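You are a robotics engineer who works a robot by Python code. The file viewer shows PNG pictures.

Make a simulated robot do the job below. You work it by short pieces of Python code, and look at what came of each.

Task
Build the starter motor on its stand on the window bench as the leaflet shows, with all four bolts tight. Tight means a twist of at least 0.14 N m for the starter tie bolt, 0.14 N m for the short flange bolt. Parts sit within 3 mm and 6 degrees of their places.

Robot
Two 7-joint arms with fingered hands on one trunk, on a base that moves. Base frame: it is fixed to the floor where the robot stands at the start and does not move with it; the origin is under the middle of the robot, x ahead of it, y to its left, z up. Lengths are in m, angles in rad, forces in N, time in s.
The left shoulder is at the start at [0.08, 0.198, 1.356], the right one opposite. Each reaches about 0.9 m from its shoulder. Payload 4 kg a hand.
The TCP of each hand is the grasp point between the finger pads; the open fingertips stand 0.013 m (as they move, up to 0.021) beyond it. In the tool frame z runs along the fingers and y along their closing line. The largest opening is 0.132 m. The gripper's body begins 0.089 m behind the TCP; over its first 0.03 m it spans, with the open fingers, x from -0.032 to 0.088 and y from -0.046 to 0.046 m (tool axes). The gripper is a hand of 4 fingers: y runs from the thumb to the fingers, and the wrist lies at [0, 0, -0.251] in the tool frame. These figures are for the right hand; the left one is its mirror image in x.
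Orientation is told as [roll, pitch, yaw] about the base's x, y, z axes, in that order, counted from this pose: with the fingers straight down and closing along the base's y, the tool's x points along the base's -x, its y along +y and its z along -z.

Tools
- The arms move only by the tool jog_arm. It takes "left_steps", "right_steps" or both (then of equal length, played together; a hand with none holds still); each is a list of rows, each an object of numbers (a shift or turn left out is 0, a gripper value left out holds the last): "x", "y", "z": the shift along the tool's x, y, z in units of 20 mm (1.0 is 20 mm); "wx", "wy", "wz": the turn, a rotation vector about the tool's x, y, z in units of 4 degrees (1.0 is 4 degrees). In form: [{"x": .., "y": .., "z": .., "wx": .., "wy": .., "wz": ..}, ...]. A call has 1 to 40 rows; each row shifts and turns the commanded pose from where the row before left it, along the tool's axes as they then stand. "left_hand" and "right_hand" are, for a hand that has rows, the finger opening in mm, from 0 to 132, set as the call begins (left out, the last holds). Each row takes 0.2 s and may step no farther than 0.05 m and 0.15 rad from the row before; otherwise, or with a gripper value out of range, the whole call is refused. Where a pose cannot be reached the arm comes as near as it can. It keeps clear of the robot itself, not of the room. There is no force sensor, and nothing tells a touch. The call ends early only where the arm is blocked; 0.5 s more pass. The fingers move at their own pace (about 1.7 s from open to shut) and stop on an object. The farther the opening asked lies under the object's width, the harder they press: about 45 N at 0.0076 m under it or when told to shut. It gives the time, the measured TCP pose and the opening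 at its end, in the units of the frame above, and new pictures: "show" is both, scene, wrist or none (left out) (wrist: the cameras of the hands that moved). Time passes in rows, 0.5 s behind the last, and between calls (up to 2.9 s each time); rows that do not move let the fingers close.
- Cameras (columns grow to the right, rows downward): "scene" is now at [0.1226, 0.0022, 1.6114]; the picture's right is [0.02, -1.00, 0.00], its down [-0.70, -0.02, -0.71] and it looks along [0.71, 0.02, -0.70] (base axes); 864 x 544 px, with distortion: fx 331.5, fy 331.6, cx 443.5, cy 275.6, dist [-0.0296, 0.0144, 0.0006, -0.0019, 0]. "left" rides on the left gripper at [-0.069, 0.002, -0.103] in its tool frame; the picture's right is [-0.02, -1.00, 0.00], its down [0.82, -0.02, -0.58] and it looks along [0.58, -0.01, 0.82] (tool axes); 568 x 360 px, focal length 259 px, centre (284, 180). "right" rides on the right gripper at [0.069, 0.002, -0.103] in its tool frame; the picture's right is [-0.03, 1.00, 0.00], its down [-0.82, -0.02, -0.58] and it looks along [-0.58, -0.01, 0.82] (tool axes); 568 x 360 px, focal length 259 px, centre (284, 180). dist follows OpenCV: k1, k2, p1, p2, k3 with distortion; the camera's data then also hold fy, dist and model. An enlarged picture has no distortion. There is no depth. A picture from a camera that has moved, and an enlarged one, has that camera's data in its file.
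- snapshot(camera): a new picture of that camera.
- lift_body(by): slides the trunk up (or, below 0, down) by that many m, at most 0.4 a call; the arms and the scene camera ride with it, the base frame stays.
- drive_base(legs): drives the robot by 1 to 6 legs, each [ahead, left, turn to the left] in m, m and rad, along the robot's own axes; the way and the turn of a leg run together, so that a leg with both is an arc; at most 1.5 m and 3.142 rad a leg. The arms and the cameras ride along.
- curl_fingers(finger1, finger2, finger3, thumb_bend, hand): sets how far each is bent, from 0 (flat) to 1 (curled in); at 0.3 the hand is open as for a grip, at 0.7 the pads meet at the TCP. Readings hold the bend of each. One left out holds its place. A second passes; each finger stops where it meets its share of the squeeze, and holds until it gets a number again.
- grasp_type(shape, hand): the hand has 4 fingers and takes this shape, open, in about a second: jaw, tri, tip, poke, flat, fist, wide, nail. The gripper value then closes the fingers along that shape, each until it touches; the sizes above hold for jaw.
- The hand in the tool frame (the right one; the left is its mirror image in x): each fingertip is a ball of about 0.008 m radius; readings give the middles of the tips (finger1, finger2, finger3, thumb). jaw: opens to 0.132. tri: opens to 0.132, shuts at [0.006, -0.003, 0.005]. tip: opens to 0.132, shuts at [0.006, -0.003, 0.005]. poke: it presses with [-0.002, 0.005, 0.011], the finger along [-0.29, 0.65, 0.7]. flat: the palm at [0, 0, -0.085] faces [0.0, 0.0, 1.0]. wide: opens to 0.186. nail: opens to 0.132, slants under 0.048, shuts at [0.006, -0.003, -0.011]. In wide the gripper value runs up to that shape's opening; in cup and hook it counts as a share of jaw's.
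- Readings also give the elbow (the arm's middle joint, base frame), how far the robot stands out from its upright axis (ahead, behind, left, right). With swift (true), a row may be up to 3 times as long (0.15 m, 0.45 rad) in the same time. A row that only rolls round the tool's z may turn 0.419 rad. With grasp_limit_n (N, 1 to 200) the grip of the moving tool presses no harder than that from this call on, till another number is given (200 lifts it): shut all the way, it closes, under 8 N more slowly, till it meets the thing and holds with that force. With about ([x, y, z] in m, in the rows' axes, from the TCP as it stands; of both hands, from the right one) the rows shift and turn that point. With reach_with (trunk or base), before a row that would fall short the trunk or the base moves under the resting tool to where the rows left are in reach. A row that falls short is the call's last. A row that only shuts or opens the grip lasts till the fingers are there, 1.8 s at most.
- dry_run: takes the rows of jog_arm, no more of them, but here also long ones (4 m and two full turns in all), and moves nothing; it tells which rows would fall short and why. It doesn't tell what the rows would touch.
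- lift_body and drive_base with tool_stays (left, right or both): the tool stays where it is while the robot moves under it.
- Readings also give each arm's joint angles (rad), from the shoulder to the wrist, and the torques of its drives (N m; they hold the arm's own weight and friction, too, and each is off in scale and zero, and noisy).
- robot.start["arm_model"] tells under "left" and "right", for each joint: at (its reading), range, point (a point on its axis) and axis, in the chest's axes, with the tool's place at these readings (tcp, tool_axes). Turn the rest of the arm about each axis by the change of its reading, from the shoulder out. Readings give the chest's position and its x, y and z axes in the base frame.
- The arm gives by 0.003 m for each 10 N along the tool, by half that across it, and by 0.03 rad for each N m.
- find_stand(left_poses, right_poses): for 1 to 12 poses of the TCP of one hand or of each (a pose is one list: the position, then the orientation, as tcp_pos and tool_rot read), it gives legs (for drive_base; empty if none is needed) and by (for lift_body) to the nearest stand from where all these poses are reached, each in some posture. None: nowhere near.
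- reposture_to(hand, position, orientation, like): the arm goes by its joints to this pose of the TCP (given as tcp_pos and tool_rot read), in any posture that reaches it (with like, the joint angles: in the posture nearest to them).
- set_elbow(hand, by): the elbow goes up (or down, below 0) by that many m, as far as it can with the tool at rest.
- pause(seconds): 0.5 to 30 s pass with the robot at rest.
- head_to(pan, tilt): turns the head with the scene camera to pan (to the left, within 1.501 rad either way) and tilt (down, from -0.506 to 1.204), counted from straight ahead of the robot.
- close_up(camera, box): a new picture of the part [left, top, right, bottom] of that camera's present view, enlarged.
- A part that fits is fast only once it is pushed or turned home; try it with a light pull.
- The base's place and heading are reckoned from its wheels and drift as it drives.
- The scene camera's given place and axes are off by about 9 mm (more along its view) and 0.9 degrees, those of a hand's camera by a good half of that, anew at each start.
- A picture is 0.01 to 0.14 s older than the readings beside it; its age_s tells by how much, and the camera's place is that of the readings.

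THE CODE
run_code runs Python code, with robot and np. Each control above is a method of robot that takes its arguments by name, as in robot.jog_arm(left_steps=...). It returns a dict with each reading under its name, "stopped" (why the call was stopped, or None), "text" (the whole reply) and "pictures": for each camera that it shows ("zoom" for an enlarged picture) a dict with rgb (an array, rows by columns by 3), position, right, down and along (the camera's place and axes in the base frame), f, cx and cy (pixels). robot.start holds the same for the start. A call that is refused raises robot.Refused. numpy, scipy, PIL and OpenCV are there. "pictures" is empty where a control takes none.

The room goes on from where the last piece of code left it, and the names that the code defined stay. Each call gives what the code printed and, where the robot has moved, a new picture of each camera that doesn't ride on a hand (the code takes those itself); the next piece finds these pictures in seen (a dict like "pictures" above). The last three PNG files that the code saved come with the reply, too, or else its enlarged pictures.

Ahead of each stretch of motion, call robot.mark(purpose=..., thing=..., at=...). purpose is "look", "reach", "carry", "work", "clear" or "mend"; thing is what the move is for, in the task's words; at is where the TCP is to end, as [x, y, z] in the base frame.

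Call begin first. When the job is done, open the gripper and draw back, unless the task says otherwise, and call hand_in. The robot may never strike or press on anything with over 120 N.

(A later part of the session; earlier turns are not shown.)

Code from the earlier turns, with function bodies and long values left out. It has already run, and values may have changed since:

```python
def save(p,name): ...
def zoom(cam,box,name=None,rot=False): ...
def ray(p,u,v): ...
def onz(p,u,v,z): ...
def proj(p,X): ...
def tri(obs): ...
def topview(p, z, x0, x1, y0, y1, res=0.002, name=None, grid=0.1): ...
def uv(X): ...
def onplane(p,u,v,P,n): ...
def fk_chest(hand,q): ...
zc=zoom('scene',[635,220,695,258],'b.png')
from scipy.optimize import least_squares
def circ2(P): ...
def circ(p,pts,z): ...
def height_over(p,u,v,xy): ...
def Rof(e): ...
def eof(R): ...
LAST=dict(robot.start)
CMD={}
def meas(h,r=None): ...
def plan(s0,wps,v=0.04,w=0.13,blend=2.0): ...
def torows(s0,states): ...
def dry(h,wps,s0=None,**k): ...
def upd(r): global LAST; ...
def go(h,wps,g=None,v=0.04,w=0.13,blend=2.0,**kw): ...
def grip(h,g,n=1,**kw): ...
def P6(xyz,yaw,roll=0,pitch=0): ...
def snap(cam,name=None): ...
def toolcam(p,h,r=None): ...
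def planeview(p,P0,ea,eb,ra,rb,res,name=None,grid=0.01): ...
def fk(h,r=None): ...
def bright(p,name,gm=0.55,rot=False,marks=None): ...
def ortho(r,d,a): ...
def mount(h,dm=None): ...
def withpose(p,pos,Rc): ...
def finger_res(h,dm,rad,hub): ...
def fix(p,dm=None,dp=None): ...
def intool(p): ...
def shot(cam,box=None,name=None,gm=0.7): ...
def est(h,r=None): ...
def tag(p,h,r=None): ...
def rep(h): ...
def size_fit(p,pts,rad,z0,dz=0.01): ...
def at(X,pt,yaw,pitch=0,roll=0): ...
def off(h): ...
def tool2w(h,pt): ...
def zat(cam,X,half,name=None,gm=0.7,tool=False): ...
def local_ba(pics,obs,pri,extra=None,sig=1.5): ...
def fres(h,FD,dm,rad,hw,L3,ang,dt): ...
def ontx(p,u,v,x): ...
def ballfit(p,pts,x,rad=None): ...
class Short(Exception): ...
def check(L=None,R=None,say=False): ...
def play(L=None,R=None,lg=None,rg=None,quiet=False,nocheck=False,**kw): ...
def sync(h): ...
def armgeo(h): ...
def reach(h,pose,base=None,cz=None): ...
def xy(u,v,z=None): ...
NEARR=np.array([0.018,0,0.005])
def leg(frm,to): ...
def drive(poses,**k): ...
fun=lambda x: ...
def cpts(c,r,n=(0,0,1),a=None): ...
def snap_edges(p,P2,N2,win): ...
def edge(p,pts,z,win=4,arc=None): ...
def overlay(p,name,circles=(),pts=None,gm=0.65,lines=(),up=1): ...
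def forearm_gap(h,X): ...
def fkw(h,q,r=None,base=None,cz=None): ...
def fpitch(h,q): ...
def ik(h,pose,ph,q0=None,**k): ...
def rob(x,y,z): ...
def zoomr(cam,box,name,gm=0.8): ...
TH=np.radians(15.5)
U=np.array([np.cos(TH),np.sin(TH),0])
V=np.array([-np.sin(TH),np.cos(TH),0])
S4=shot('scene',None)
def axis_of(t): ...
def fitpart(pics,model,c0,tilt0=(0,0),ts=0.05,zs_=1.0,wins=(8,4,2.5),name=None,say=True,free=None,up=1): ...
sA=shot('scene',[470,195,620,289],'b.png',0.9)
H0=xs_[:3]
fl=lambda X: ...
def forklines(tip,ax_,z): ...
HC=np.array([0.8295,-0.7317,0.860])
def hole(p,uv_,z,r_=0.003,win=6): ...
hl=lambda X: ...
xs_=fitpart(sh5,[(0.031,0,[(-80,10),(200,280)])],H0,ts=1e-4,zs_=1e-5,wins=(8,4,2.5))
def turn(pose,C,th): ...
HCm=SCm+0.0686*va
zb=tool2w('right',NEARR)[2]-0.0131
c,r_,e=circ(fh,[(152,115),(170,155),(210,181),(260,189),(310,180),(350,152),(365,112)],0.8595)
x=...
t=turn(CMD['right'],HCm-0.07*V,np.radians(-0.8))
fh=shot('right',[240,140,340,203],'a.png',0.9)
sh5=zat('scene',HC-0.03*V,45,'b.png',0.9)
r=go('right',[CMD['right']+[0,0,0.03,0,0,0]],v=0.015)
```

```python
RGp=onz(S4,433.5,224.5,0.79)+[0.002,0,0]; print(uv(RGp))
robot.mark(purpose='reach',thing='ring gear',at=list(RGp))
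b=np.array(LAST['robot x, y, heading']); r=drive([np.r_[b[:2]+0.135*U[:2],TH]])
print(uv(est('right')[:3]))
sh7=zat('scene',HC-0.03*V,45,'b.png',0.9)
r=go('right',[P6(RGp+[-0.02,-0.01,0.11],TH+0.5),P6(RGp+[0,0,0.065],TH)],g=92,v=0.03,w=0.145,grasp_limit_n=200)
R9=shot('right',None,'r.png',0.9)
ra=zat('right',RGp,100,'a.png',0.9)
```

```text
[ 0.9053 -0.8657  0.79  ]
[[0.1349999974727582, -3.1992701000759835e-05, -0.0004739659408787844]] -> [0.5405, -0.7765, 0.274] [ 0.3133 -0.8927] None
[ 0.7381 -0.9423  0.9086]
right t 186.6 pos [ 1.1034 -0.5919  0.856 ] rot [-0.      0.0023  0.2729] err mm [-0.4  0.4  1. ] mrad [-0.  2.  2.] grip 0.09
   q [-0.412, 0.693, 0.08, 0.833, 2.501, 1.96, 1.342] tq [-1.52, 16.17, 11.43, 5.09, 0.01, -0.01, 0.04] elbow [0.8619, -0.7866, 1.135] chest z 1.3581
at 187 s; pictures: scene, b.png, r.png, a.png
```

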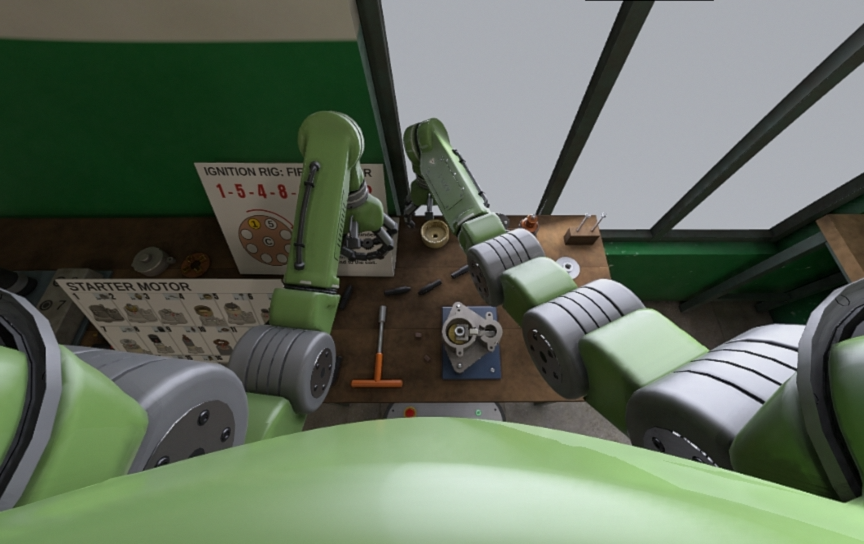

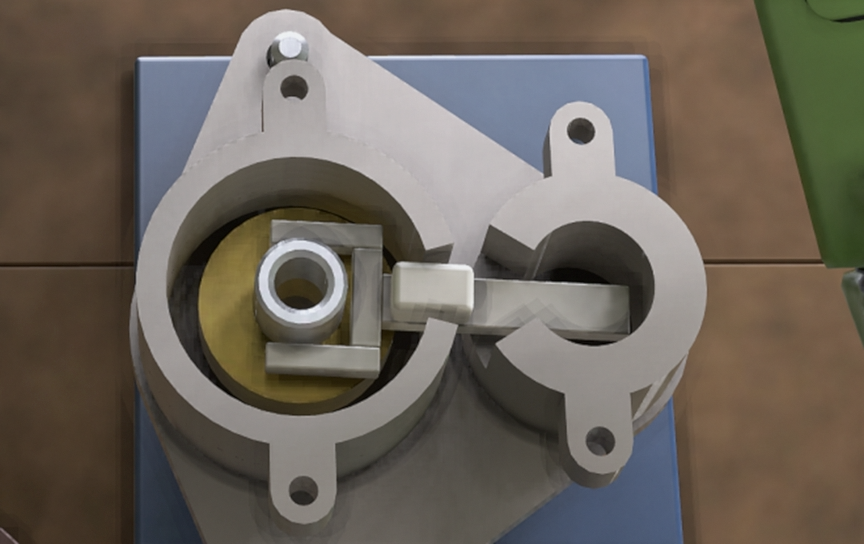

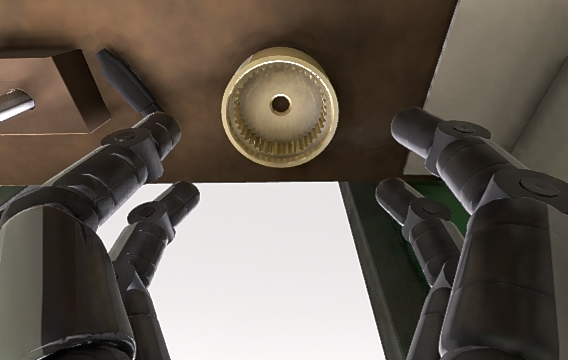

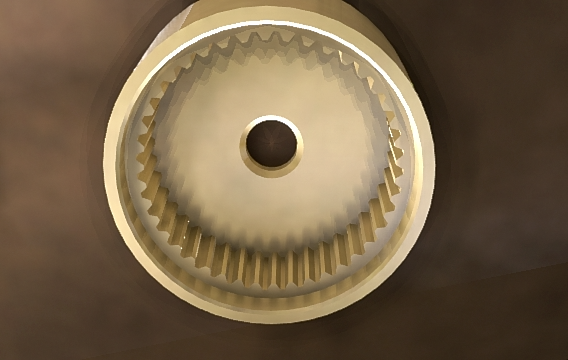

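```python
rs=zat('scene',RGp,28,'b.png',0.9)
ra=zat('right',RGp-[0,0,0.005],110,None)
RO=[(104,170),(150,45),(270,3),(400,55),(435,170),(385,278),(275,324),(160,280)]
Es_=edge(rs,[(rs and proj(rs,cpts(RGp-[0.002,0,0],0.0375)[i])) for i in range(0,120,15)],0.79,win=14)
print('scene',circ(rs,Es_,0.79))
x=fitpart(ra,[(0.0375,0,[(40,320)])],RGp+[0.0,0,0.001],ts=1e-5,wins=(14,5,2.5),name='a.png')
overlay(rs,'b.png',pts=Es_,gm=0.9)
```

```text
scene (array([ 1.102 , -0.5935]), np.float64(0.0379752312755805), np.float64(0.00013152777845562853))
fit [ 1.1074 -0.5936  0.7873] tilt deg [-0. -0.] free [] inliers 52/75 rms 0.45
at 190 s; pictures: a.png, b.png
```

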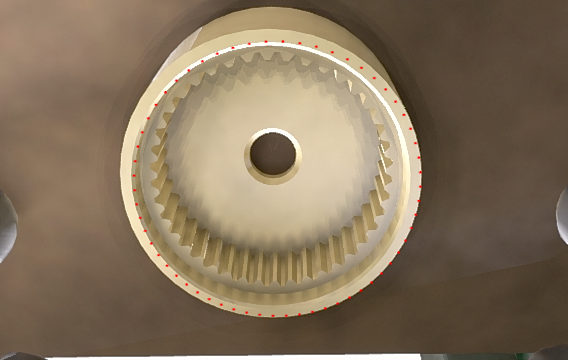

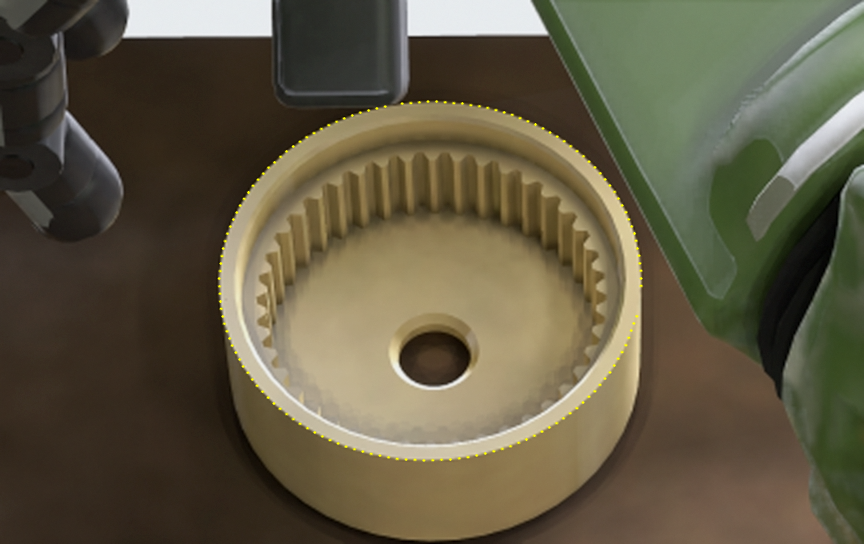

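```python
def init(p,pts,rad,z0): return size_fit(p,pts,rad,z0)[0]
x0=init(ra,[(121,178),(160,72),(272,28),(385,72),(422,175),(378,275),(272,317),(165,275)],0.038,0.79)
x=fitpart(ra,[(0.038,0,None)],x0,ts=1e-5,wins=(5,2.5),name='a.png'); RGc=x[:3].copy()
cs=np.array([1.102,-0.5935])
def level(p,pts,c):
    """height and radius at which the clicked circle is coaxial with c"""
    f=lambda a: [np.linalg.norm(onz(p,u,v,a[0])[:2]-c[:2])-a[1] for u,v in pts]
    s=least_squares(f,[0.78 if len(c)<3 else c[2],0.02],x_scale=0.001); return np.round(s.x*1000,1),round(float(np.std(s.fun)*1000),2)
print('outer bottom',level(rs,[(240,420),(300,503),(430,541),(560,508),(625,425)],cs))
print('rim inner',level(rs,[(237,282),(290,160),(432,116),(570,160),(627,282),(565,402),(430,445),(295,402)],cs))
print('ledge outer',level(rs,[(244,295),(300,185),(432,140),(565,182),(621,295)],cs))
print('teeth tips top',level(rs,[(272,305),(318,205),(432,165),(548,205),(593,305)],cs))
print('hole top',level(rs,[(390,351),(434,312),(479,351),(434,390)],cs),'hole',level(rs,[(399,358),(435,326),(471,358),(435,389)],cs))
print('hand: hole top',level(ra,[(244,157),(273,128),(302,157),(273,185)],RGc),'ledge',level(ra,[(143,175),(272,301),(402,172),(180,265),(365,265)],RGc),'tips',level(ra,[(165,170),(272,278),(380,166),(272,62)],RGc))
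```

```text
fit [ 1.1049 -0.5958  0.7923] tilt deg [0. 0.] free [] inliers 117/119 rms 0.33
outer bottom (array([759.2,  37.9]), 0.39)
rim inner (array([790.1,  35.3]), 0.48)
ledge outer (array([782.7,  34.5]), 0.35)
teeth tips top (array([782. ,  29.4]), 0.25)
hole top (array([1584. ,  491.8]), 0.0) hole (array([1584. ,  491.8]), 0.0)
hand: hole top (array([954.3,  65. ]), 0.0) ledge (array([791.7,  33. ]), 0.38) tips (array([784.8,  28.8]), 0.6)
at 190 s; pictures: a.png
```

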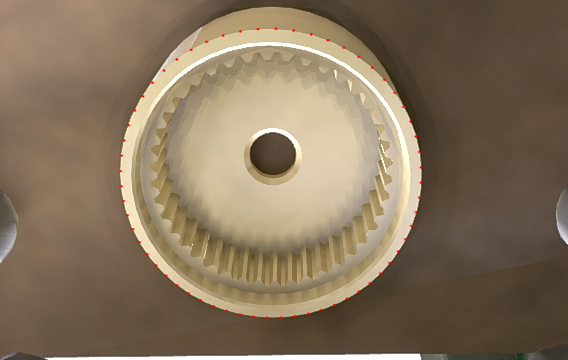

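```python
print('floor',height_over(rs,434,351,cs),height_over(ra,273,157,RGc))
o=off('right')*[1,1,1,0,0,0]
tgt=P6(RGc-[0,0,0.007],TH)-o
r=go('right',[(tgt+[0,0,0.02,0,0,0],0.02),(tgt,0.009)])
rb=zat('right',RGc,190,None); x=fitpart(rb,[(0.038,0,None)],RGc,ts=1e-5,wins=(10,5,2.5),name='a.png'); print((x[:3]-est('right')[:3])*1000)
r=grip('right',0,n=3,grasp_limit_n=20); print(r['right_fingertips'])
robot.mark(purpose='carry',thing='ring gear',at=list(HC+[0,0,0.025]))
r=go('right',[(tgt+[0,0,0.012,0,0,0],0.006),tgt+[-0.005,0,0.05,0,0,0]],v=0.018); print(r['right_fingertips'])
rb=zat('right',[0,0,-0.004],190,None,tool=True)
x=fitpart(rb,[(0.038,0,[(-50,50),(120,240)]),(0.0353,0,[(-50,50),(120,240)])],tool2w('right',[0,0,-0.007]),wins=(12,5,2.5),name='b.png'); print(Rof(est('right')[3:]).T@(x[:3]-est('right')[:3])*1000)
```

```text
floor [ 1.1021 -0.5937  0.7643] [ 1.1048 -0.5955  0.7664]
right t 194.9 pos [ 1.1042 -0.5964  0.7847] rot [-0.0027 -0.0011  0.2713] err mm [-1.  -0.2  0.4] mrad [-3. -1.  1.] grip 0.09
   q [-0.403, 0.848, -0.105, 0.586, 2.67, 1.583, 1.508] tq [-0.74, 17.38, 11.09, 4.8, 0.1, 0.05, -0.04] elbow [0.876, -0.7785, 1.1461] chest z 1.3551
fit [ 1.1053 -0.5959  0.7913] tilt deg [0. 0.] free [] inliers 114/118 rms 0.32
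[1.1053 0.547  6.6786]
right t 198.1 pos [ 1.1043 -0.5966  0.7843] rot [-0.003  -0.0015  0.2718] err mm [-1.  -0.4  0. ] mrad [-3. -2.  1.] grip 0.0608
   q [-0.403, 0.848, -0.106, 0.586, 2.67, 1.581, 1.508] tq [-0.37, 17.23, 11.42, 4.68, 0.02, 0.09, -0.05] elbow [0.876, -0.7785, 1.1461] chest z 1.3551
[[0.0178, 0.0372, 0.0058], [-0.0182, 0.0375, 0.0045], [-0.0174, -0.0402, 0.0048], [0.0195, -0.0394, 0.0049]]
right t 200.1 pos [ 1.0993 -0.5963  0.8353] rot [-0.0019 -0.0035  0.2732] err mm [-1.  -0.2  1.1] mrad [-2. -4.  3.] grip 0.0605
   q [-0.41, 0.672, 0.065, 0.834, 2.527, 1.902, 1.368] tq [-0.96, 17.27, 11.76, 5.04, 0.02, -0.02, 0.02] elbow [0.8576, -0.792, 1.1252] chest z 1.3551
[[0.0178, 0.0372, 0.0058], [-0.0182, 0.0375, 0.0045], [-0.0174, -0.0402, 0.0048], [0.0195, -0.0394, 0.0049]]
fit [ 1.101  -0.5972  0.8424] tilt deg [-0.54  0.56] free [] inliers 111/128 rms 0.26
[-1.4286 -1.3295 -7.0568]
at 201 s; pictures: scene, a.png, b.png
```

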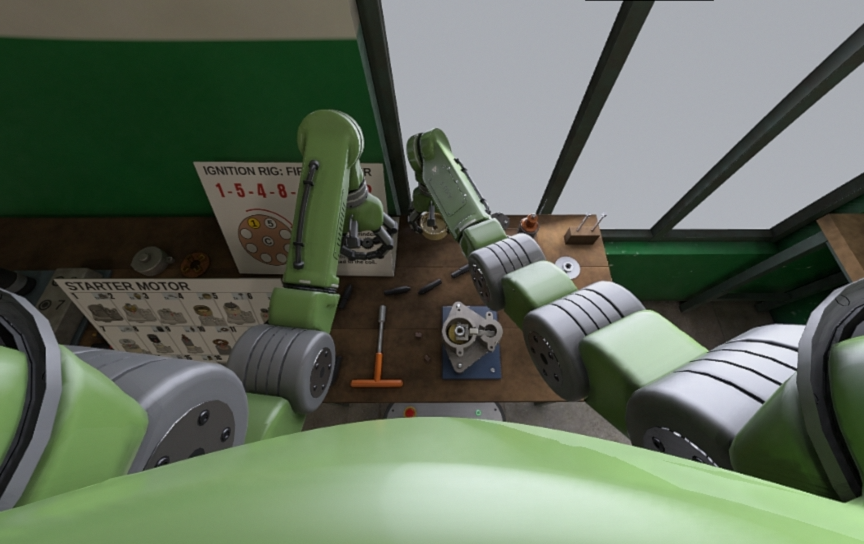

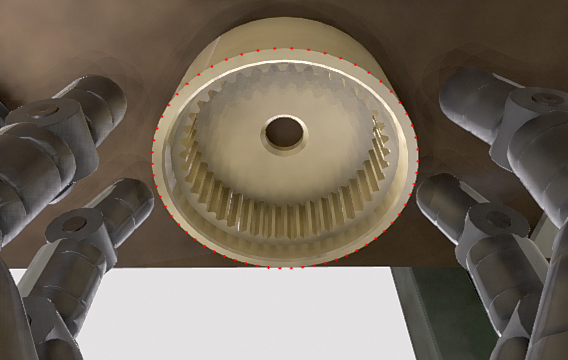

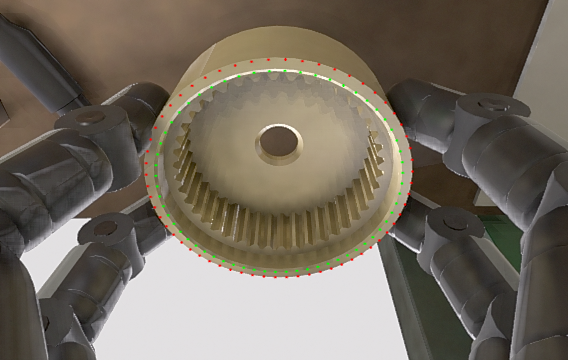

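```python
xs_=fitpart(sh7,[(0.031,0,[(-80,60),(120,280)])],H0,ts=1e-4,zs_=1e-5,wins=(14,4,2.5)); H0=xs_[:3].copy()
HC=H0+[0.002,-0.0005,0]
RT=np.array([-0.0014,-0.0013,-0.0071])
robot.mark(purpose='carry',thing='ring gear',at=list(HC+[0,0,0.025]))
r=go('right',[P6([1.05,-0.62,0.90],TH),at(HC+[0.02,0.006,0.055],RT,TH),(at(HC+[0,0,0.047],RT,TH),0.015)],v=0.035)
rb=shot('right',[130,0,440,200],None)
RING=[(0.038,0,[(-50,50),(120,240)]),(0.0353,0,[(-50,50),(120,240)])]
x=fitpart(rb,RING,tool2w('right',RT),wins=(6,2.5),name='a.png')
bright(rb,'b.png',1.0)
```

```text
fit [ 0.8257 -0.7318  0.86  ] tilt deg [ 0. -0.] free [] inliers 94/101 rms 0.41
right t 204.6 pos [ 0.8242 -0.733   0.8995] rot [-0.0032 -0.0021  0.2721] err mm [-1.9 -1.5 -0.4] mrad [-3. -2.  2.] grip 0.06
   q [-0.674, -0.543, 0.648, 1.876, 2.059, 2.616, 1.166] tq [-0.7, 2.0, 8.49, 5.04, 0.09, 0.01, 0.01] elbow [0.6511, -0.9696, 1.0647] chest z 1.3693
fit [ 0.8259 -0.7338  0.9069] tilt deg [-0.49 -0.48] free [] inliers 43/55 rms 0.43
at 205 s; pictures: scene, a.png, b.png
```

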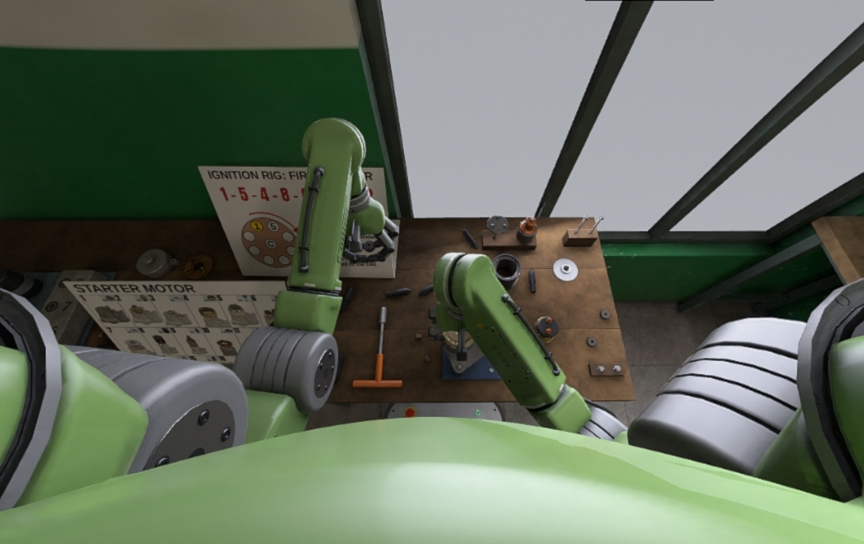

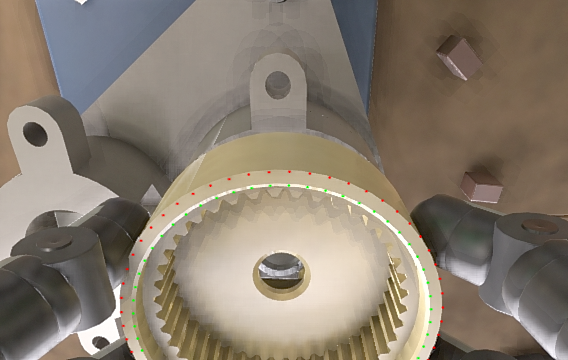

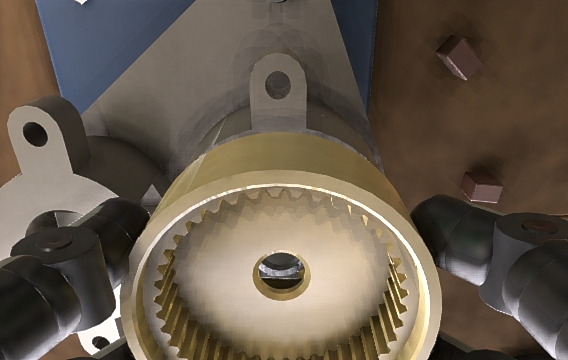

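```python
EARS={'tn':(-0.0481,0),'tf':(0.0481,0),'sn':(-0.0371,-0.0686),'sf':(0.0371,-0.0686)}
def housing(p,picks,z0=0.861,th0=np.radians(15.6),ts=0.004,zs_=0.003):
    """picks: {ear: (u,v)} -> centre of the main bore, heading"""
    px={}
    for k,q in picks.items():
        h_=hole(p,q,z0); px[k]=proj(p,h_[:3])
    def f(a):
        c,s=np.cos(a[3]),np.sin(a[3]); out=[]
        for k,q in px.items():
            e=EARS[k]; out+=list((proj(p,[a[0]+c*e[0]-s*e[1],a[1]+s*e[0]+c*e[1],a[2]])-q)/0.5)
        return np.r_[out,(a[3]-th0)/ts,(a[2]-z0)/zs_]
    s=least_squares(f,np.r_[HC[:2],z0,th0],x_scale=0.001); print('housing',np.round(s.x[:3],5),round(np.degrees(s.x[3]),2),'res',np.round(s.fun,1)); return s.x
hx=housing(rb,{'tn':(278,85),'sn':(35,134)})
rc=zat('right',RT+[0,0,0.003],115,None,tool=True)
x=fitpart(rc,RING+[(0.0078,-0.026,None)],tool2w('right',RT),wins=(6,2.5),free=[(2,0),(2,1)],name='a.png')
n=axis_of(x[3:5]); bot=x[:3]-0.031*n; print('bottom',bot,'diff',(hx[:3]-bot)*1000)
```

```text
housing [ 0.8277 -0.7337  0.8601] 15.44 res [-0.  -0.3  0.   0.3 -0.7 -0.3]
fit [ 0.8259 -0.7337  0.9065] tilt deg [-0.61  0.43] free [  7.93 -24.62] inliers 191/228 rms 0.38
bottom [ 0.8256 -0.7341  0.8755] diff [  2.1064   0.3787 -15.3556]
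at 207 s; pictures: a.png
```

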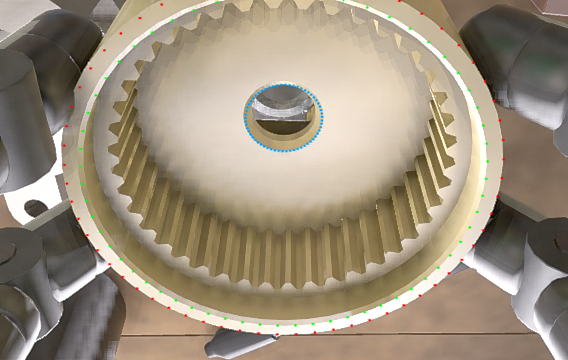

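```python
t=CMD['right']+[0.0021,0.0004,-0.0125,0,0,0]
r=go('right',[t],v=0.005)
rb=shot('right',[130,0,440,200],None); hx=housing(rb,{'tn':proj(rb,hx[:3]-0.0481*U),'sn':proj(rb,hx[:3]-0.0371*U-0.0686*V)})
rc=zat('right',RT+[0,0,0.003],125,None,tool=True)
RING=[(0.038,0,[(-60,60),(110,250)]),(0.0353,0,[(-60,60),(110,250)]),(0.0079,-0.0255,None)]
x=fitpart(rc,RING,tool2w('right',RT),wins=(6,2.5),name='a.png'); n=axis_of(x[3:5]); bot=x[:3]-0.031*n; print('bottom',bot,'diff',(hx[:3]-bot)*1000)
bright(rb,'b.png',1.0)
```

```text
right t 210.7 pos [ 0.8274 -0.7322  0.8884] rot [-0.0021 -0.0027  0.2718] err mm [-0.7 -1.2  1. ] mrad [-2. -3.  1.] grip 0.06
   q [-0.665, -0.511, 0.588, 1.88, 2.11, 2.555, 1.208] tq [-0.84, 2.19, 8.17, 5.02, 0.06, 0.0, 0.02] elbow [0.6509, -0.97, 1.0594] chest z 1.3693
housing [ 0.8282 -0.7329  0.8609] 15.41 res [-0.1 -0.3  0.1  0.3 -0.8 -0. ]
fit [ 0.8295 -0.7327  0.8945] tilt deg [-0.42 -0.81] free [] inliers 204/263 rms 0.48
bottom [ 0.8299 -0.7329  0.8635] diff [-1.7479  0.0184 -2.6157]
at 212 s; pictures: scene, a.png, b.png
```

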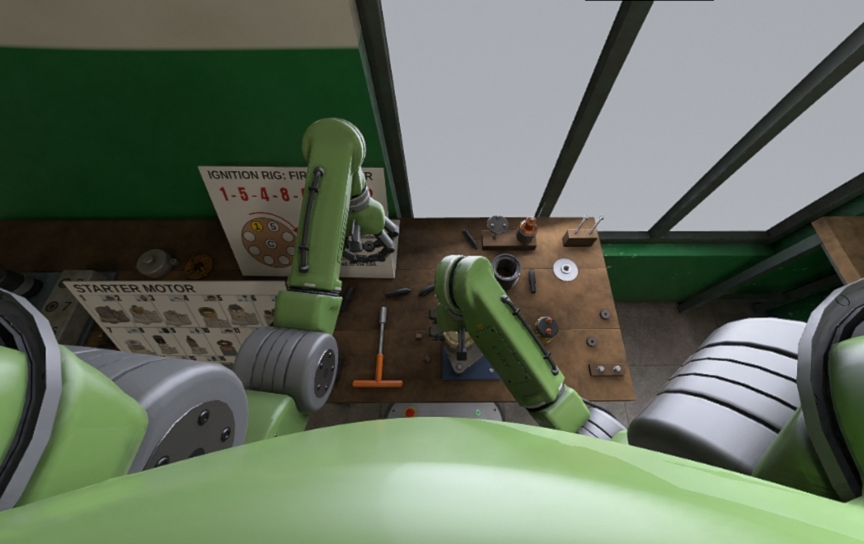

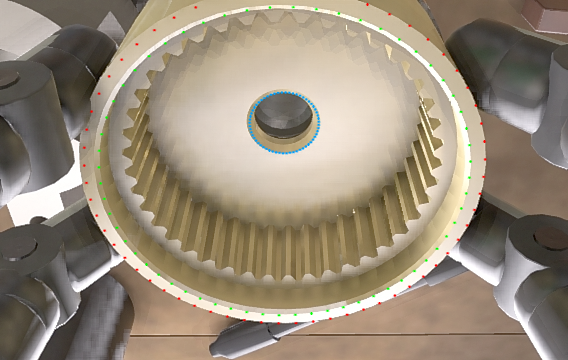

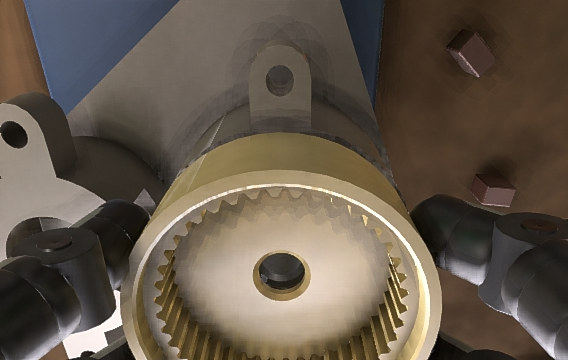

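```python
rd=shot('right',[225,20,345,96],'a.png',1.0)
top=tool2w('right',RT); zb=top[2]-0.031; print(top)
xb=fitpart(rd,[(0.038,0,[(-28,28)])],np.r_[top[:2],zb],ts=1e-5,zs_=1e-5,wins=(8,3))
h_=hole(rd,proj(rd,hx[:3]-0.0481*U),hx[2]); print(h_, 'ring - housing along U, mm',((xb[:3]-h_[:3])@U-0.0481)*1000,'V',(top-h_[:3])@V*1000)
```

```text
[ 0.8291 -0.7331  0.8955]
fit [ 0.8292 -0.7332  0.8645] tilt deg [-0.  0.] free [] inliers 18/19 rms 0.39
[ 0.7819 -0.7456  0.8609  0.     -0.      0.0034] ring - housing along U, mm 0.7479871792912957 V -0.5481950343988483
at 214 s; pictures: a.png
```

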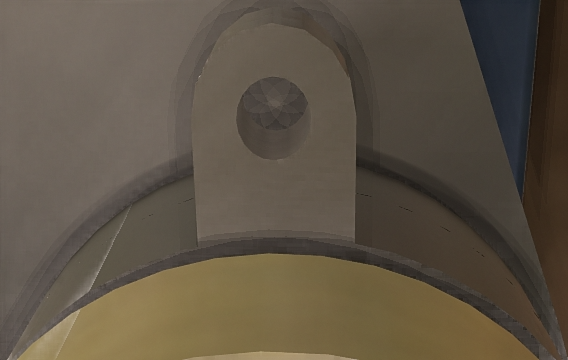

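```python
t=CMD['right']+np.r_[-0.0006*U[:2]+0.0005*V[:2],-0.0048,0,0,0]
r=go('right',[t],v=0.003,blend=1.5)
rd=shot('right',[225,20,345,96],'a.png',1.0)
robot.mark(purpose='clear',thing='ring gear',at=list(t[:3]+[0,0,0.05]))
r=grip('right',84,n=2,grasp_limit_n=200); print(r['right_fingertips'])
r=go('right',[t+[0,0,0.04,0,0,0]],v=0.018)
rb=shot('right',[130,0,440,200],'b.png',1.0); hx=housing(rb,{'tn':proj(rb,hx[:3]-0.0481*U),'sn':proj(rb,hx[:3]-0.0371*U-0.0686*V)})
rc=zat('right',HC+[0,0,0.025],110,None)
x=fitpart(rc,RING[:2],hx[:3]+[0,0,0.031],ts=1e-5,wins=(8,4,2.5),name='c.png'); print((uv(x[:3])-uv(hx[:3]))*1000)
```

```text
right t 217.3 pos [ 0.8269 -0.7325  0.8831] rot [-0.002  -0.0003  0.2722] err mm [-0.5 -1.8  0.5] mrad [-2. -0.  2.] grip 0.06
   q [-0.665, -0.501, 0.565, 1.88, 2.131, 2.531, 1.227] tq [-0.64, 1.98, 7.77, 4.52, 0.04, 0.11, 0.01] elbow [0.6528, -0.9722, 1.057] chest z 1.3694
right t 218.9 pos [ 0.827  -0.7326  0.8823] rot [-0.0025 -0.0015  0.2721] err mm [-0.4 -1.9 -0.3] mrad [-3. -2.  2.] grip 0.0815
   q [-0.665, -0.501, 0.562, 1.881, 2.133, 2.527, 1.23] tq [-1.25, 2.44, 8.17, 4.6, 0.06, 0.08, 0.01] elbow [0.6505, -0.9702, 1.0569] chest z 1.3693
[[0.0181, 0.0499, 0.0053], [-0.0182, 0.05, 0.0048], [-0.0177, -0.0499, 0.0048], [0.0182, -0.0501, 0.0047]]
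right t 221.0 pos [ 0.827  -0.7315  0.924 ] rot [-0.0026 -0.0022  0.2723] err mm [-0.4 -0.8  1.4] mrad [-3. -2.  2.] grip 0.0815
   q [-0.668, -0.602, 0.791, 1.824, 1.991, 2.697, 1.091] tq [-0.5, 1.83, 8.48, 4.88, 0.02, 0.17, 0.03] elbow [0.6556, -0.9661, 1.0755] chest z 1.3742
housing [ 0.828  -0.733   0.8609] 15.44 res [-0.1 -0.3  0.1  0.3 -0.7 -0. ]
fit [ 0.8288 -0.7329  0.8908] tilt deg [0. 0.] free [] inliers 168/171 rms 0.27
[ 0.7806 -0.0791 29.9091]
at 222 s; pictures: scene, a.png, b.png, c.png
```

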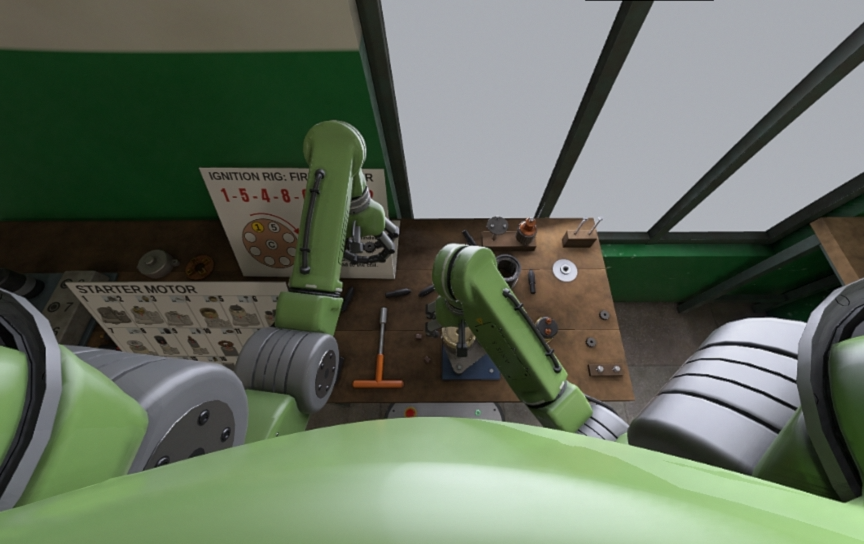

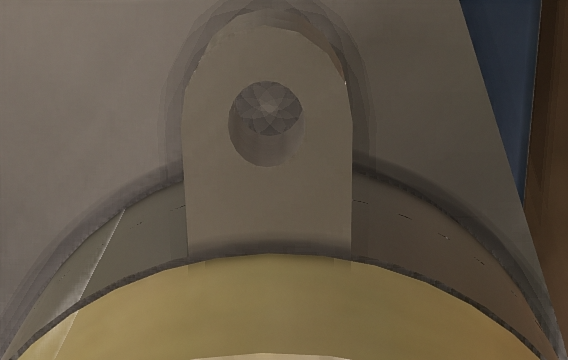

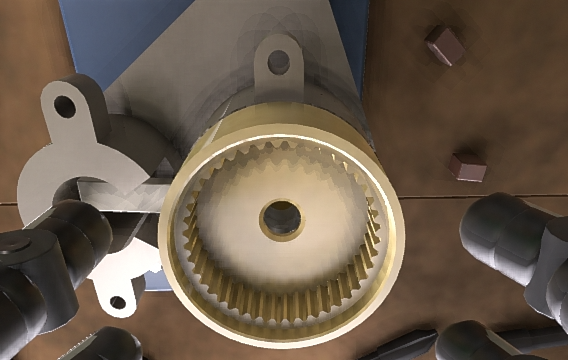

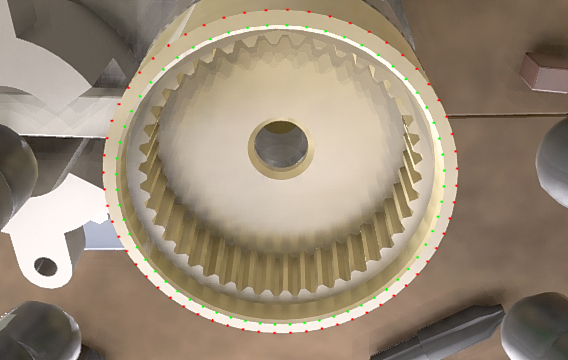

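```python
RC=x[:3].copy(); HC=hx[:3].copy()
sC=shot('scene',[475,205,550,252],'a.png',0.9)
cA=tri([(sA,149,70),(tag(zc,'scene',robot.start),387,194)]); print(cA)
```

```text
(array([ 1.1059, -0.7611,  0.9018]), [0.0176, 0.0176])
at 224 s; pictures: a.png
```

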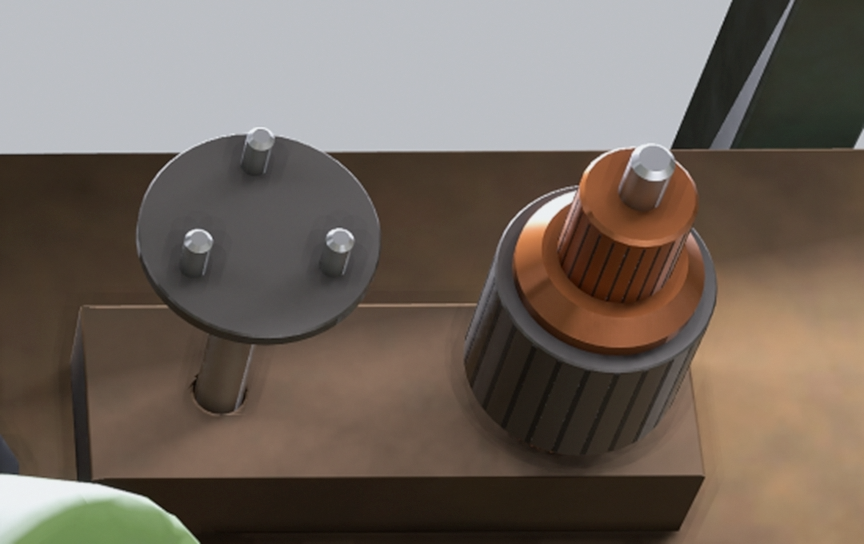

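```python
cb=onz(sC,681,529,0.76); zbk=height_over(sC,704,477,cb)[2]; print('block top',zbk)
hc=onz(sC,219,392,zbk); print('carrier hole',hc,uv(hc))
print('disc top',level(sC,[(137,235),(175,155),(345,165),(380,235),(340,312),(258,335),(175,308)],hc))
# armature: assume same u as the carrier
def axis_v(p,u_,v_,uu):
    return onplane(p,u_,v_,U*uu,U)
for nm,q in dict(shaft=(652,161),comm=(638,196),cone=(620,268),core=(608,279)).items(): print(nm,uv(axis_v(sC,*q,uv(hc)[0])))
ac=axis_v(sC,652,161,uv(hc)[0]); 
print('comm top',level(sC,[(579,195),(600,157),(697,197),(680,236),(640,247),(598,232)],ac),'comm bottom',level(sC,[(558,255),(580,293),(620,304),(660,292),(677,265)],ac))
print('core top',level(sC,[(495,275),(525,210),(716,280),(690,342),(615,373),(530,345)],ac),'core bottom',level(sC,[(464,355),(500,425),(570,453),(640,432),(680,385)],ac))
```

```text
block top 0.7859007386189624
carrier hole [ 1.1332 -0.7592  0.7859] [ 0.8891 -1.0345  0.7859]
disc top (array([857.6,  28. ]), 0.93)
shaft [ 0.8891 -1.1171  0.8873]
comm [ 0.8891 -1.1174  0.8732]
cone [ 0.8891 -1.1204  0.843 ]
core [ 0.8891 -1.1188  0.8382]
comm top (array([872.8,  13.3]), 0.29) comm bottom (array([850.9,  14.5]), 0.66)
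core top (array([838.6,  25.7]), 0.67) core bottom (array([803.8,  26.8]), 0.8)
at 224 s; pictures: none, as the robot has not moved
```

```python
CA=np.r_[hc[:2]+[0.002,-0.0015],0.857]
robot.mark(purpose='reach',thing='planet carrier',at=list(CA+[0,0,0.003]))
r=go('right',[P6([0.88,-0.73,0.945],TH),P6(CA+[-0.02,0,0.08],TH),(P6(CA+[0,0,0.045],TH),0.015)],g=64,v=0.04)
ca=zat('right',CA,100,'a.png',0.9); R10=shot('right',None,'r.png',0.9)
```

```text
right t 227.5 pos [ 1.1341 -0.7604  0.9029] rot [-0.0025 -0.0005  0.2725] err mm [-1.2  0.3  0.9] mrad [-2. -0.  2.] grip 0.0636
   q [-0.105, 0.291, 0.478, 1.019, 2.34, 2.236, 0.876] tq [-1.0, 12.96, 12.12, 5.74, 0.0, 0.0, 0.01] elbow [0.8471, -0.8769, 1.1255] chest z 1.381
at 228 s; pictures: scene, a.png, r.png
```

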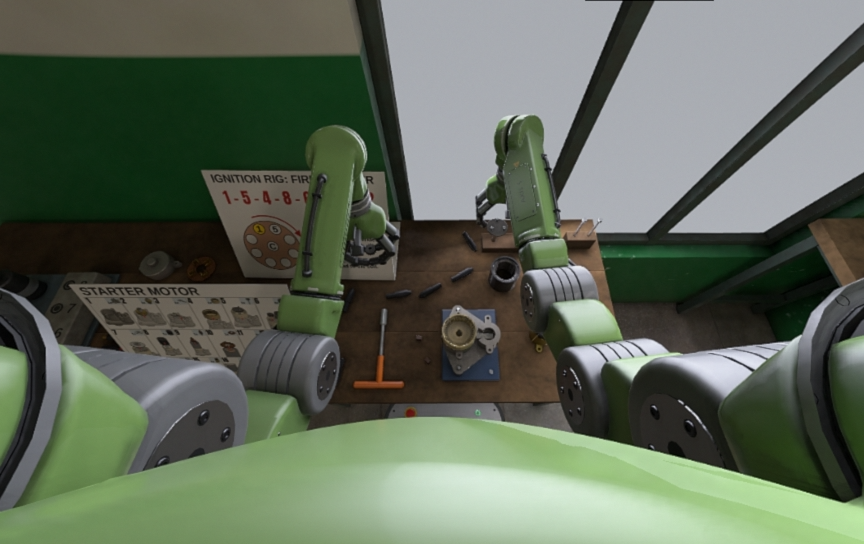

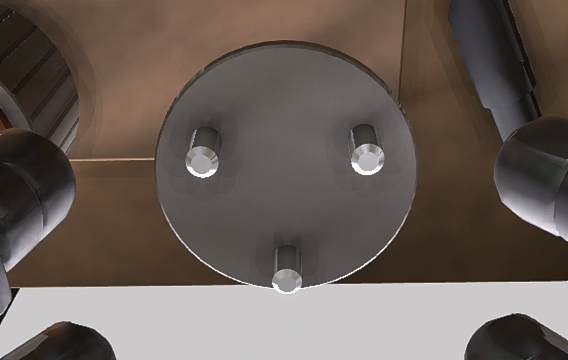

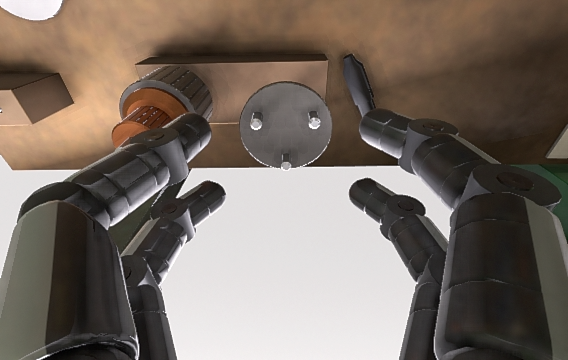

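```python
cs2=zat('scene',CA,20,'b.png',0.9)
xs_=fitpart(sC,[(0.028,0,[(70,160),(200,290)])],onz(sC,258,234,0.857),ts=1e-5,zs_=1e-6,free=[(0,0)],wins=(6,2.5))
x0=init(ca,[(156,170),(190,85),(286,45),(382,85),(417,170),(380,252),(192,252)],xs_[5],0.86)
x=fitpart(ca,[(xs_[5],0,[(80,165),(195,280)])],x0,ts=1e-5,wins=(5,2.5),name='a.png')
for q in [(202,161),(367,159),(287,282)]:
    print(np.round((uv(onz(ca,*q,x[2]+0.011))-uv(x[:3]))*1000,1))
print(tri([(ca,202,161),(sC,340,238)]),tri([(ca,367,159),(sC,198,239)]),tri([(ca,287,282),(sC,260,135)]))
```

```text
fit [ 1.134  -0.7583  0.857 ] tilt deg [-0.  0.] free [27.8] inliers 42/51 rms 0.44
fit [ 1.1354 -0.7606  0.8567] tilt deg [0. 0.] free [] inliers 45/58 rms 0.24
[ -9.3 -15.9  11. ]
[-9.1 15.9 11. ]
[18.6 -0.  11. ]
(array([ 1.1325, -0.7775,  0.8638]), [0.001, 0.001]) (array([ 1.1256, -0.7456,  0.8602]), [0.0005, 0.0005]) (array([ 1.1622, -0.7533,  0.8536]), [0.0002, 0.0002])
at 230 s; pictures: b.png, a.png
```

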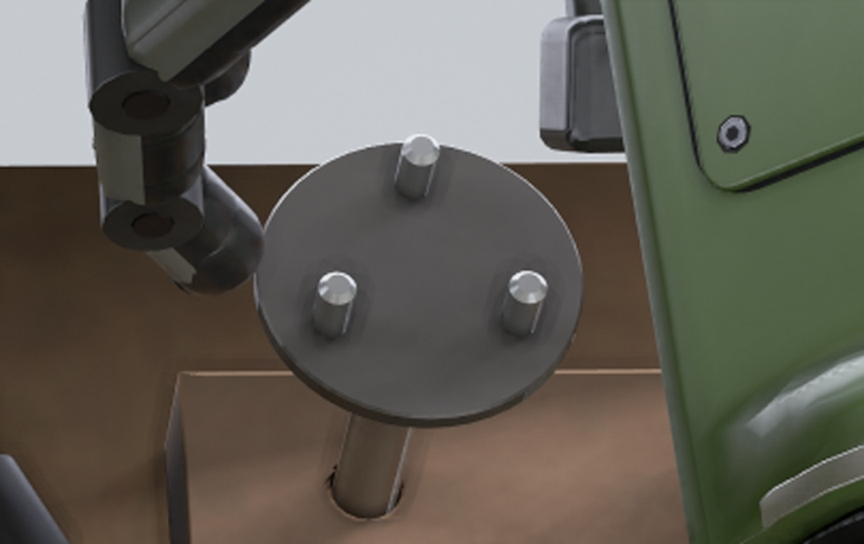

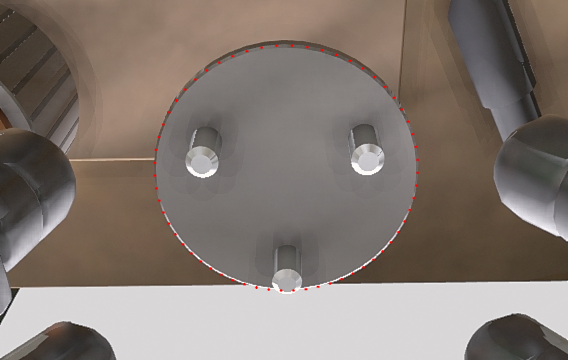

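```python
CA=x[:3].copy(); RCA=0.0278; o=off('right')*[1,1,1,0,0,0]
tgt=P6(CA+[0,0,0.0027],TH)-o
r=go('right',[(tgt+[0,0,0.012,0,0,0],0.015),(tgt,0.006)]); print(r['right_fingertips'])
cb_=zat('right',CA,130,None)
x=fitpart(cb_,[(RCA,0,[(80,165),(195,280)])],CA,ts=1e-5,wins=(10,5,2.5),name='a.png'); print('in tool',Rof(est('right')[3:]).T@(x[:3]-est('right')[:3])*1000)
```

```text
right t 234.1 pos [ 1.1347 -0.761   0.8588] rot [-0.0026  0.0002  0.2716] err mm [-1.9 -0.1  0.4] mrad [-3.  0.  1.] grip 0.0636
   q [-0.103, 0.333, 0.36, 0.979, 2.447, 2.056, 0.983] tq [-0.91, 13.25, 12.1, 5.49, 0.11, 0.01, 0.06] elbow [0.8466, -0.8726, 1.1187] chest z 1.381
[[0.018, 0.0398, 0.0053], [-0.0166, 0.0392, 0.0057], [-0.0187, -0.0399, 0.0052], [0.0178, -0.0397, 0.0056]]
fit [ 1.1349 -0.7611  0.8561] tilt deg [0. 0.] free [] inliers 55/58 rms 0.41
in tool [-0.1702 -0.1065  2.7234]
at 235 s; pictures: scene, a.png
```

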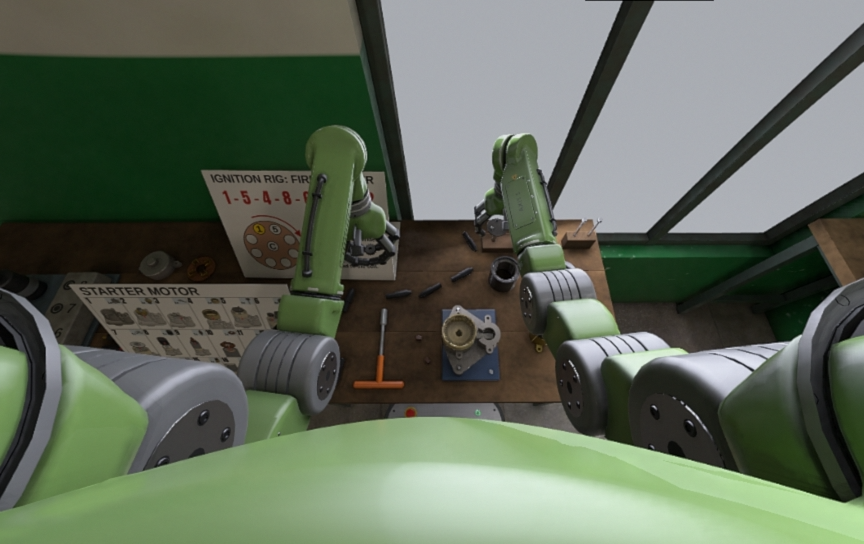

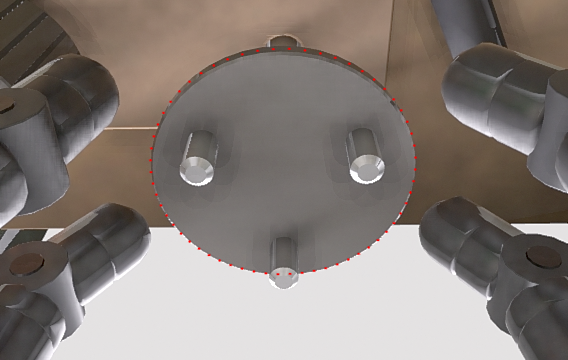

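```python
r=play(R=np.array([CMD['right']-[0,0,0.0005,0,0,0]]*5),rg=0,grasp_limit_n=15); print(r['right_fingertips'])
cb_=zat('right',CA,130,'a.png')
robot.mark(purpose='carry',thing='planet carrier',at=list(HC+[0,0,0.047]))
t=CMD['right'].copy()
r=go('right',[(t+[0,0,0.012,0,0,0],0.005),(t+[0,0,0.04,0,0,0],0.012)]); print(r['right_fingertips'])
cb_=zat('right',[0,0,0.003],130,None,tool=True)
CARM=[(RCA,0,[(-40,40),(150,168),(192,210),(85,100),(260,275)])]
x=fitpart(cb_,CARM,tool2w('right',[0,0,0.0022]),wins=(8,4,2.5),name='b.png'); print('in tool',Rof(est('right')[3:]).T@(x[:3]-est('right')[:3])*1000)
cs3=zat('scene',CA,36,'c.png',0.8)
```

```text
right t 239.9 pos [ 1.1351 -0.7609  0.8588] rot [-0.0023 -0.0017  0.2719] err mm [-1.5  0.   0.8] mrad [-2. -2.  1.] grip 0.0055
   q [-0.103, 0.333, 0.36, 0.979, 2.449, 2.053, 0.984] tq [-0.73, 14.68, 12.27, 5.53, 0.06, -0.01, 0.01] elbow [0.8466, -0.8726, 1.1187] chest z 1.381
[[0.0183, 0.0033, 0.0012], [-0.0174, 0.0076, 0.0042], [-0.0177, -0.0038, 0.0018], [0.0184, -0.0083, 0.0041]]
right t 242.4 pos [ 1.1351 -0.7617  0.9   ] rot [-0.0017 -0.002   0.2719] err mm [-1.4 -0.8  2.1] mrad [-2. -2.  1.] grip 0.0046
   q [-0.101, 0.295, 0.466, 1.021, 2.349, 2.224, 0.881] tq [-0.98, 14.55, 12.48, 5.54, 0.0, 0.13, 0.01] elbow [0.8487, -0.871, 1.1215] chest z 1.381
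[[0.0181, 0.0021, 0.0004], [-0.0178, 0.0072, 0.0051], [-0.0177, -0.0032, 0.0023], [0.0184, -0.0083, 0.0041]]
fit [ 1.1352 -0.7614  0.8966] tilt deg [-0.02 -0.48] free [] inliers 14/22 rms 0.37
in tool [-0.1514  0.1897  3.4105]
at 244 s; pictures: scene, a.png, b.png, c.png
```

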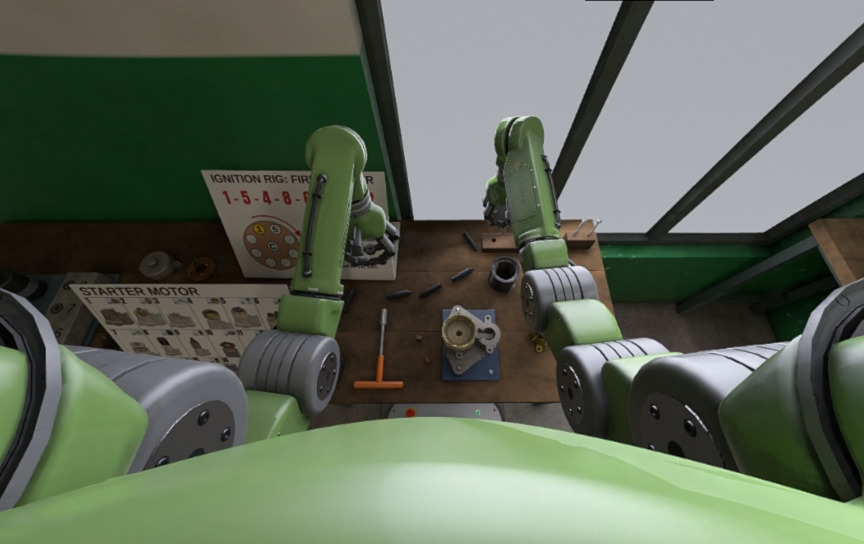

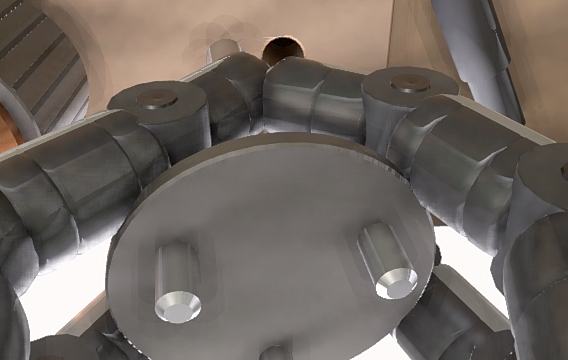

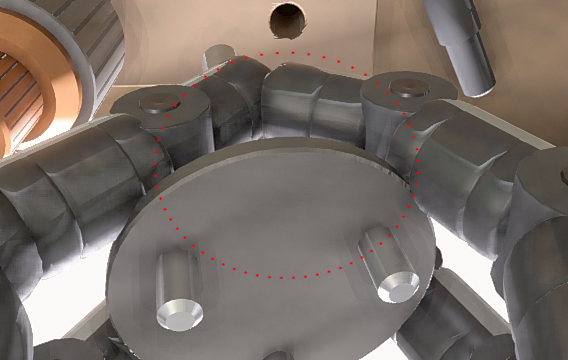

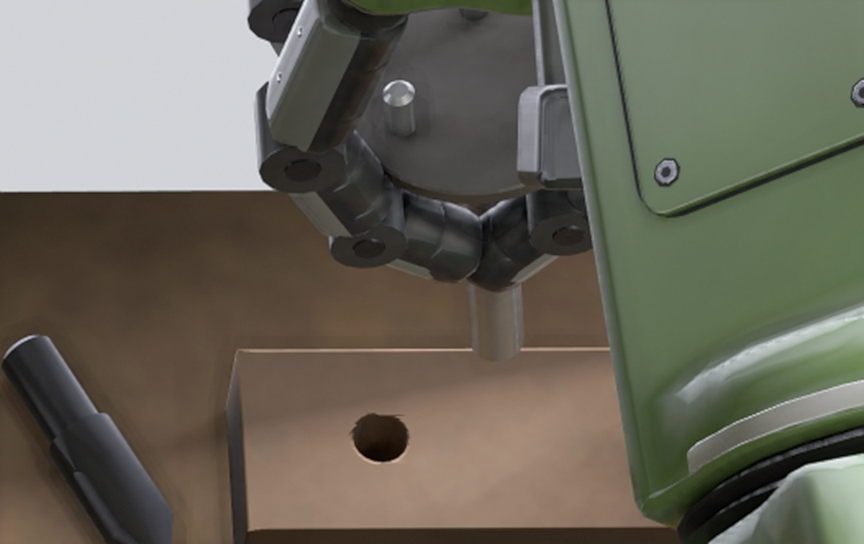

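```python
cc=shot('right',[170,60,410,300],'a.png',0.8)
R11=shot('right',None,'r.png',0.8)
L6=shot('left',None,'l.png',0.8)
```

```text
at 246 s; pictures: a.png, r.png, l.png
```

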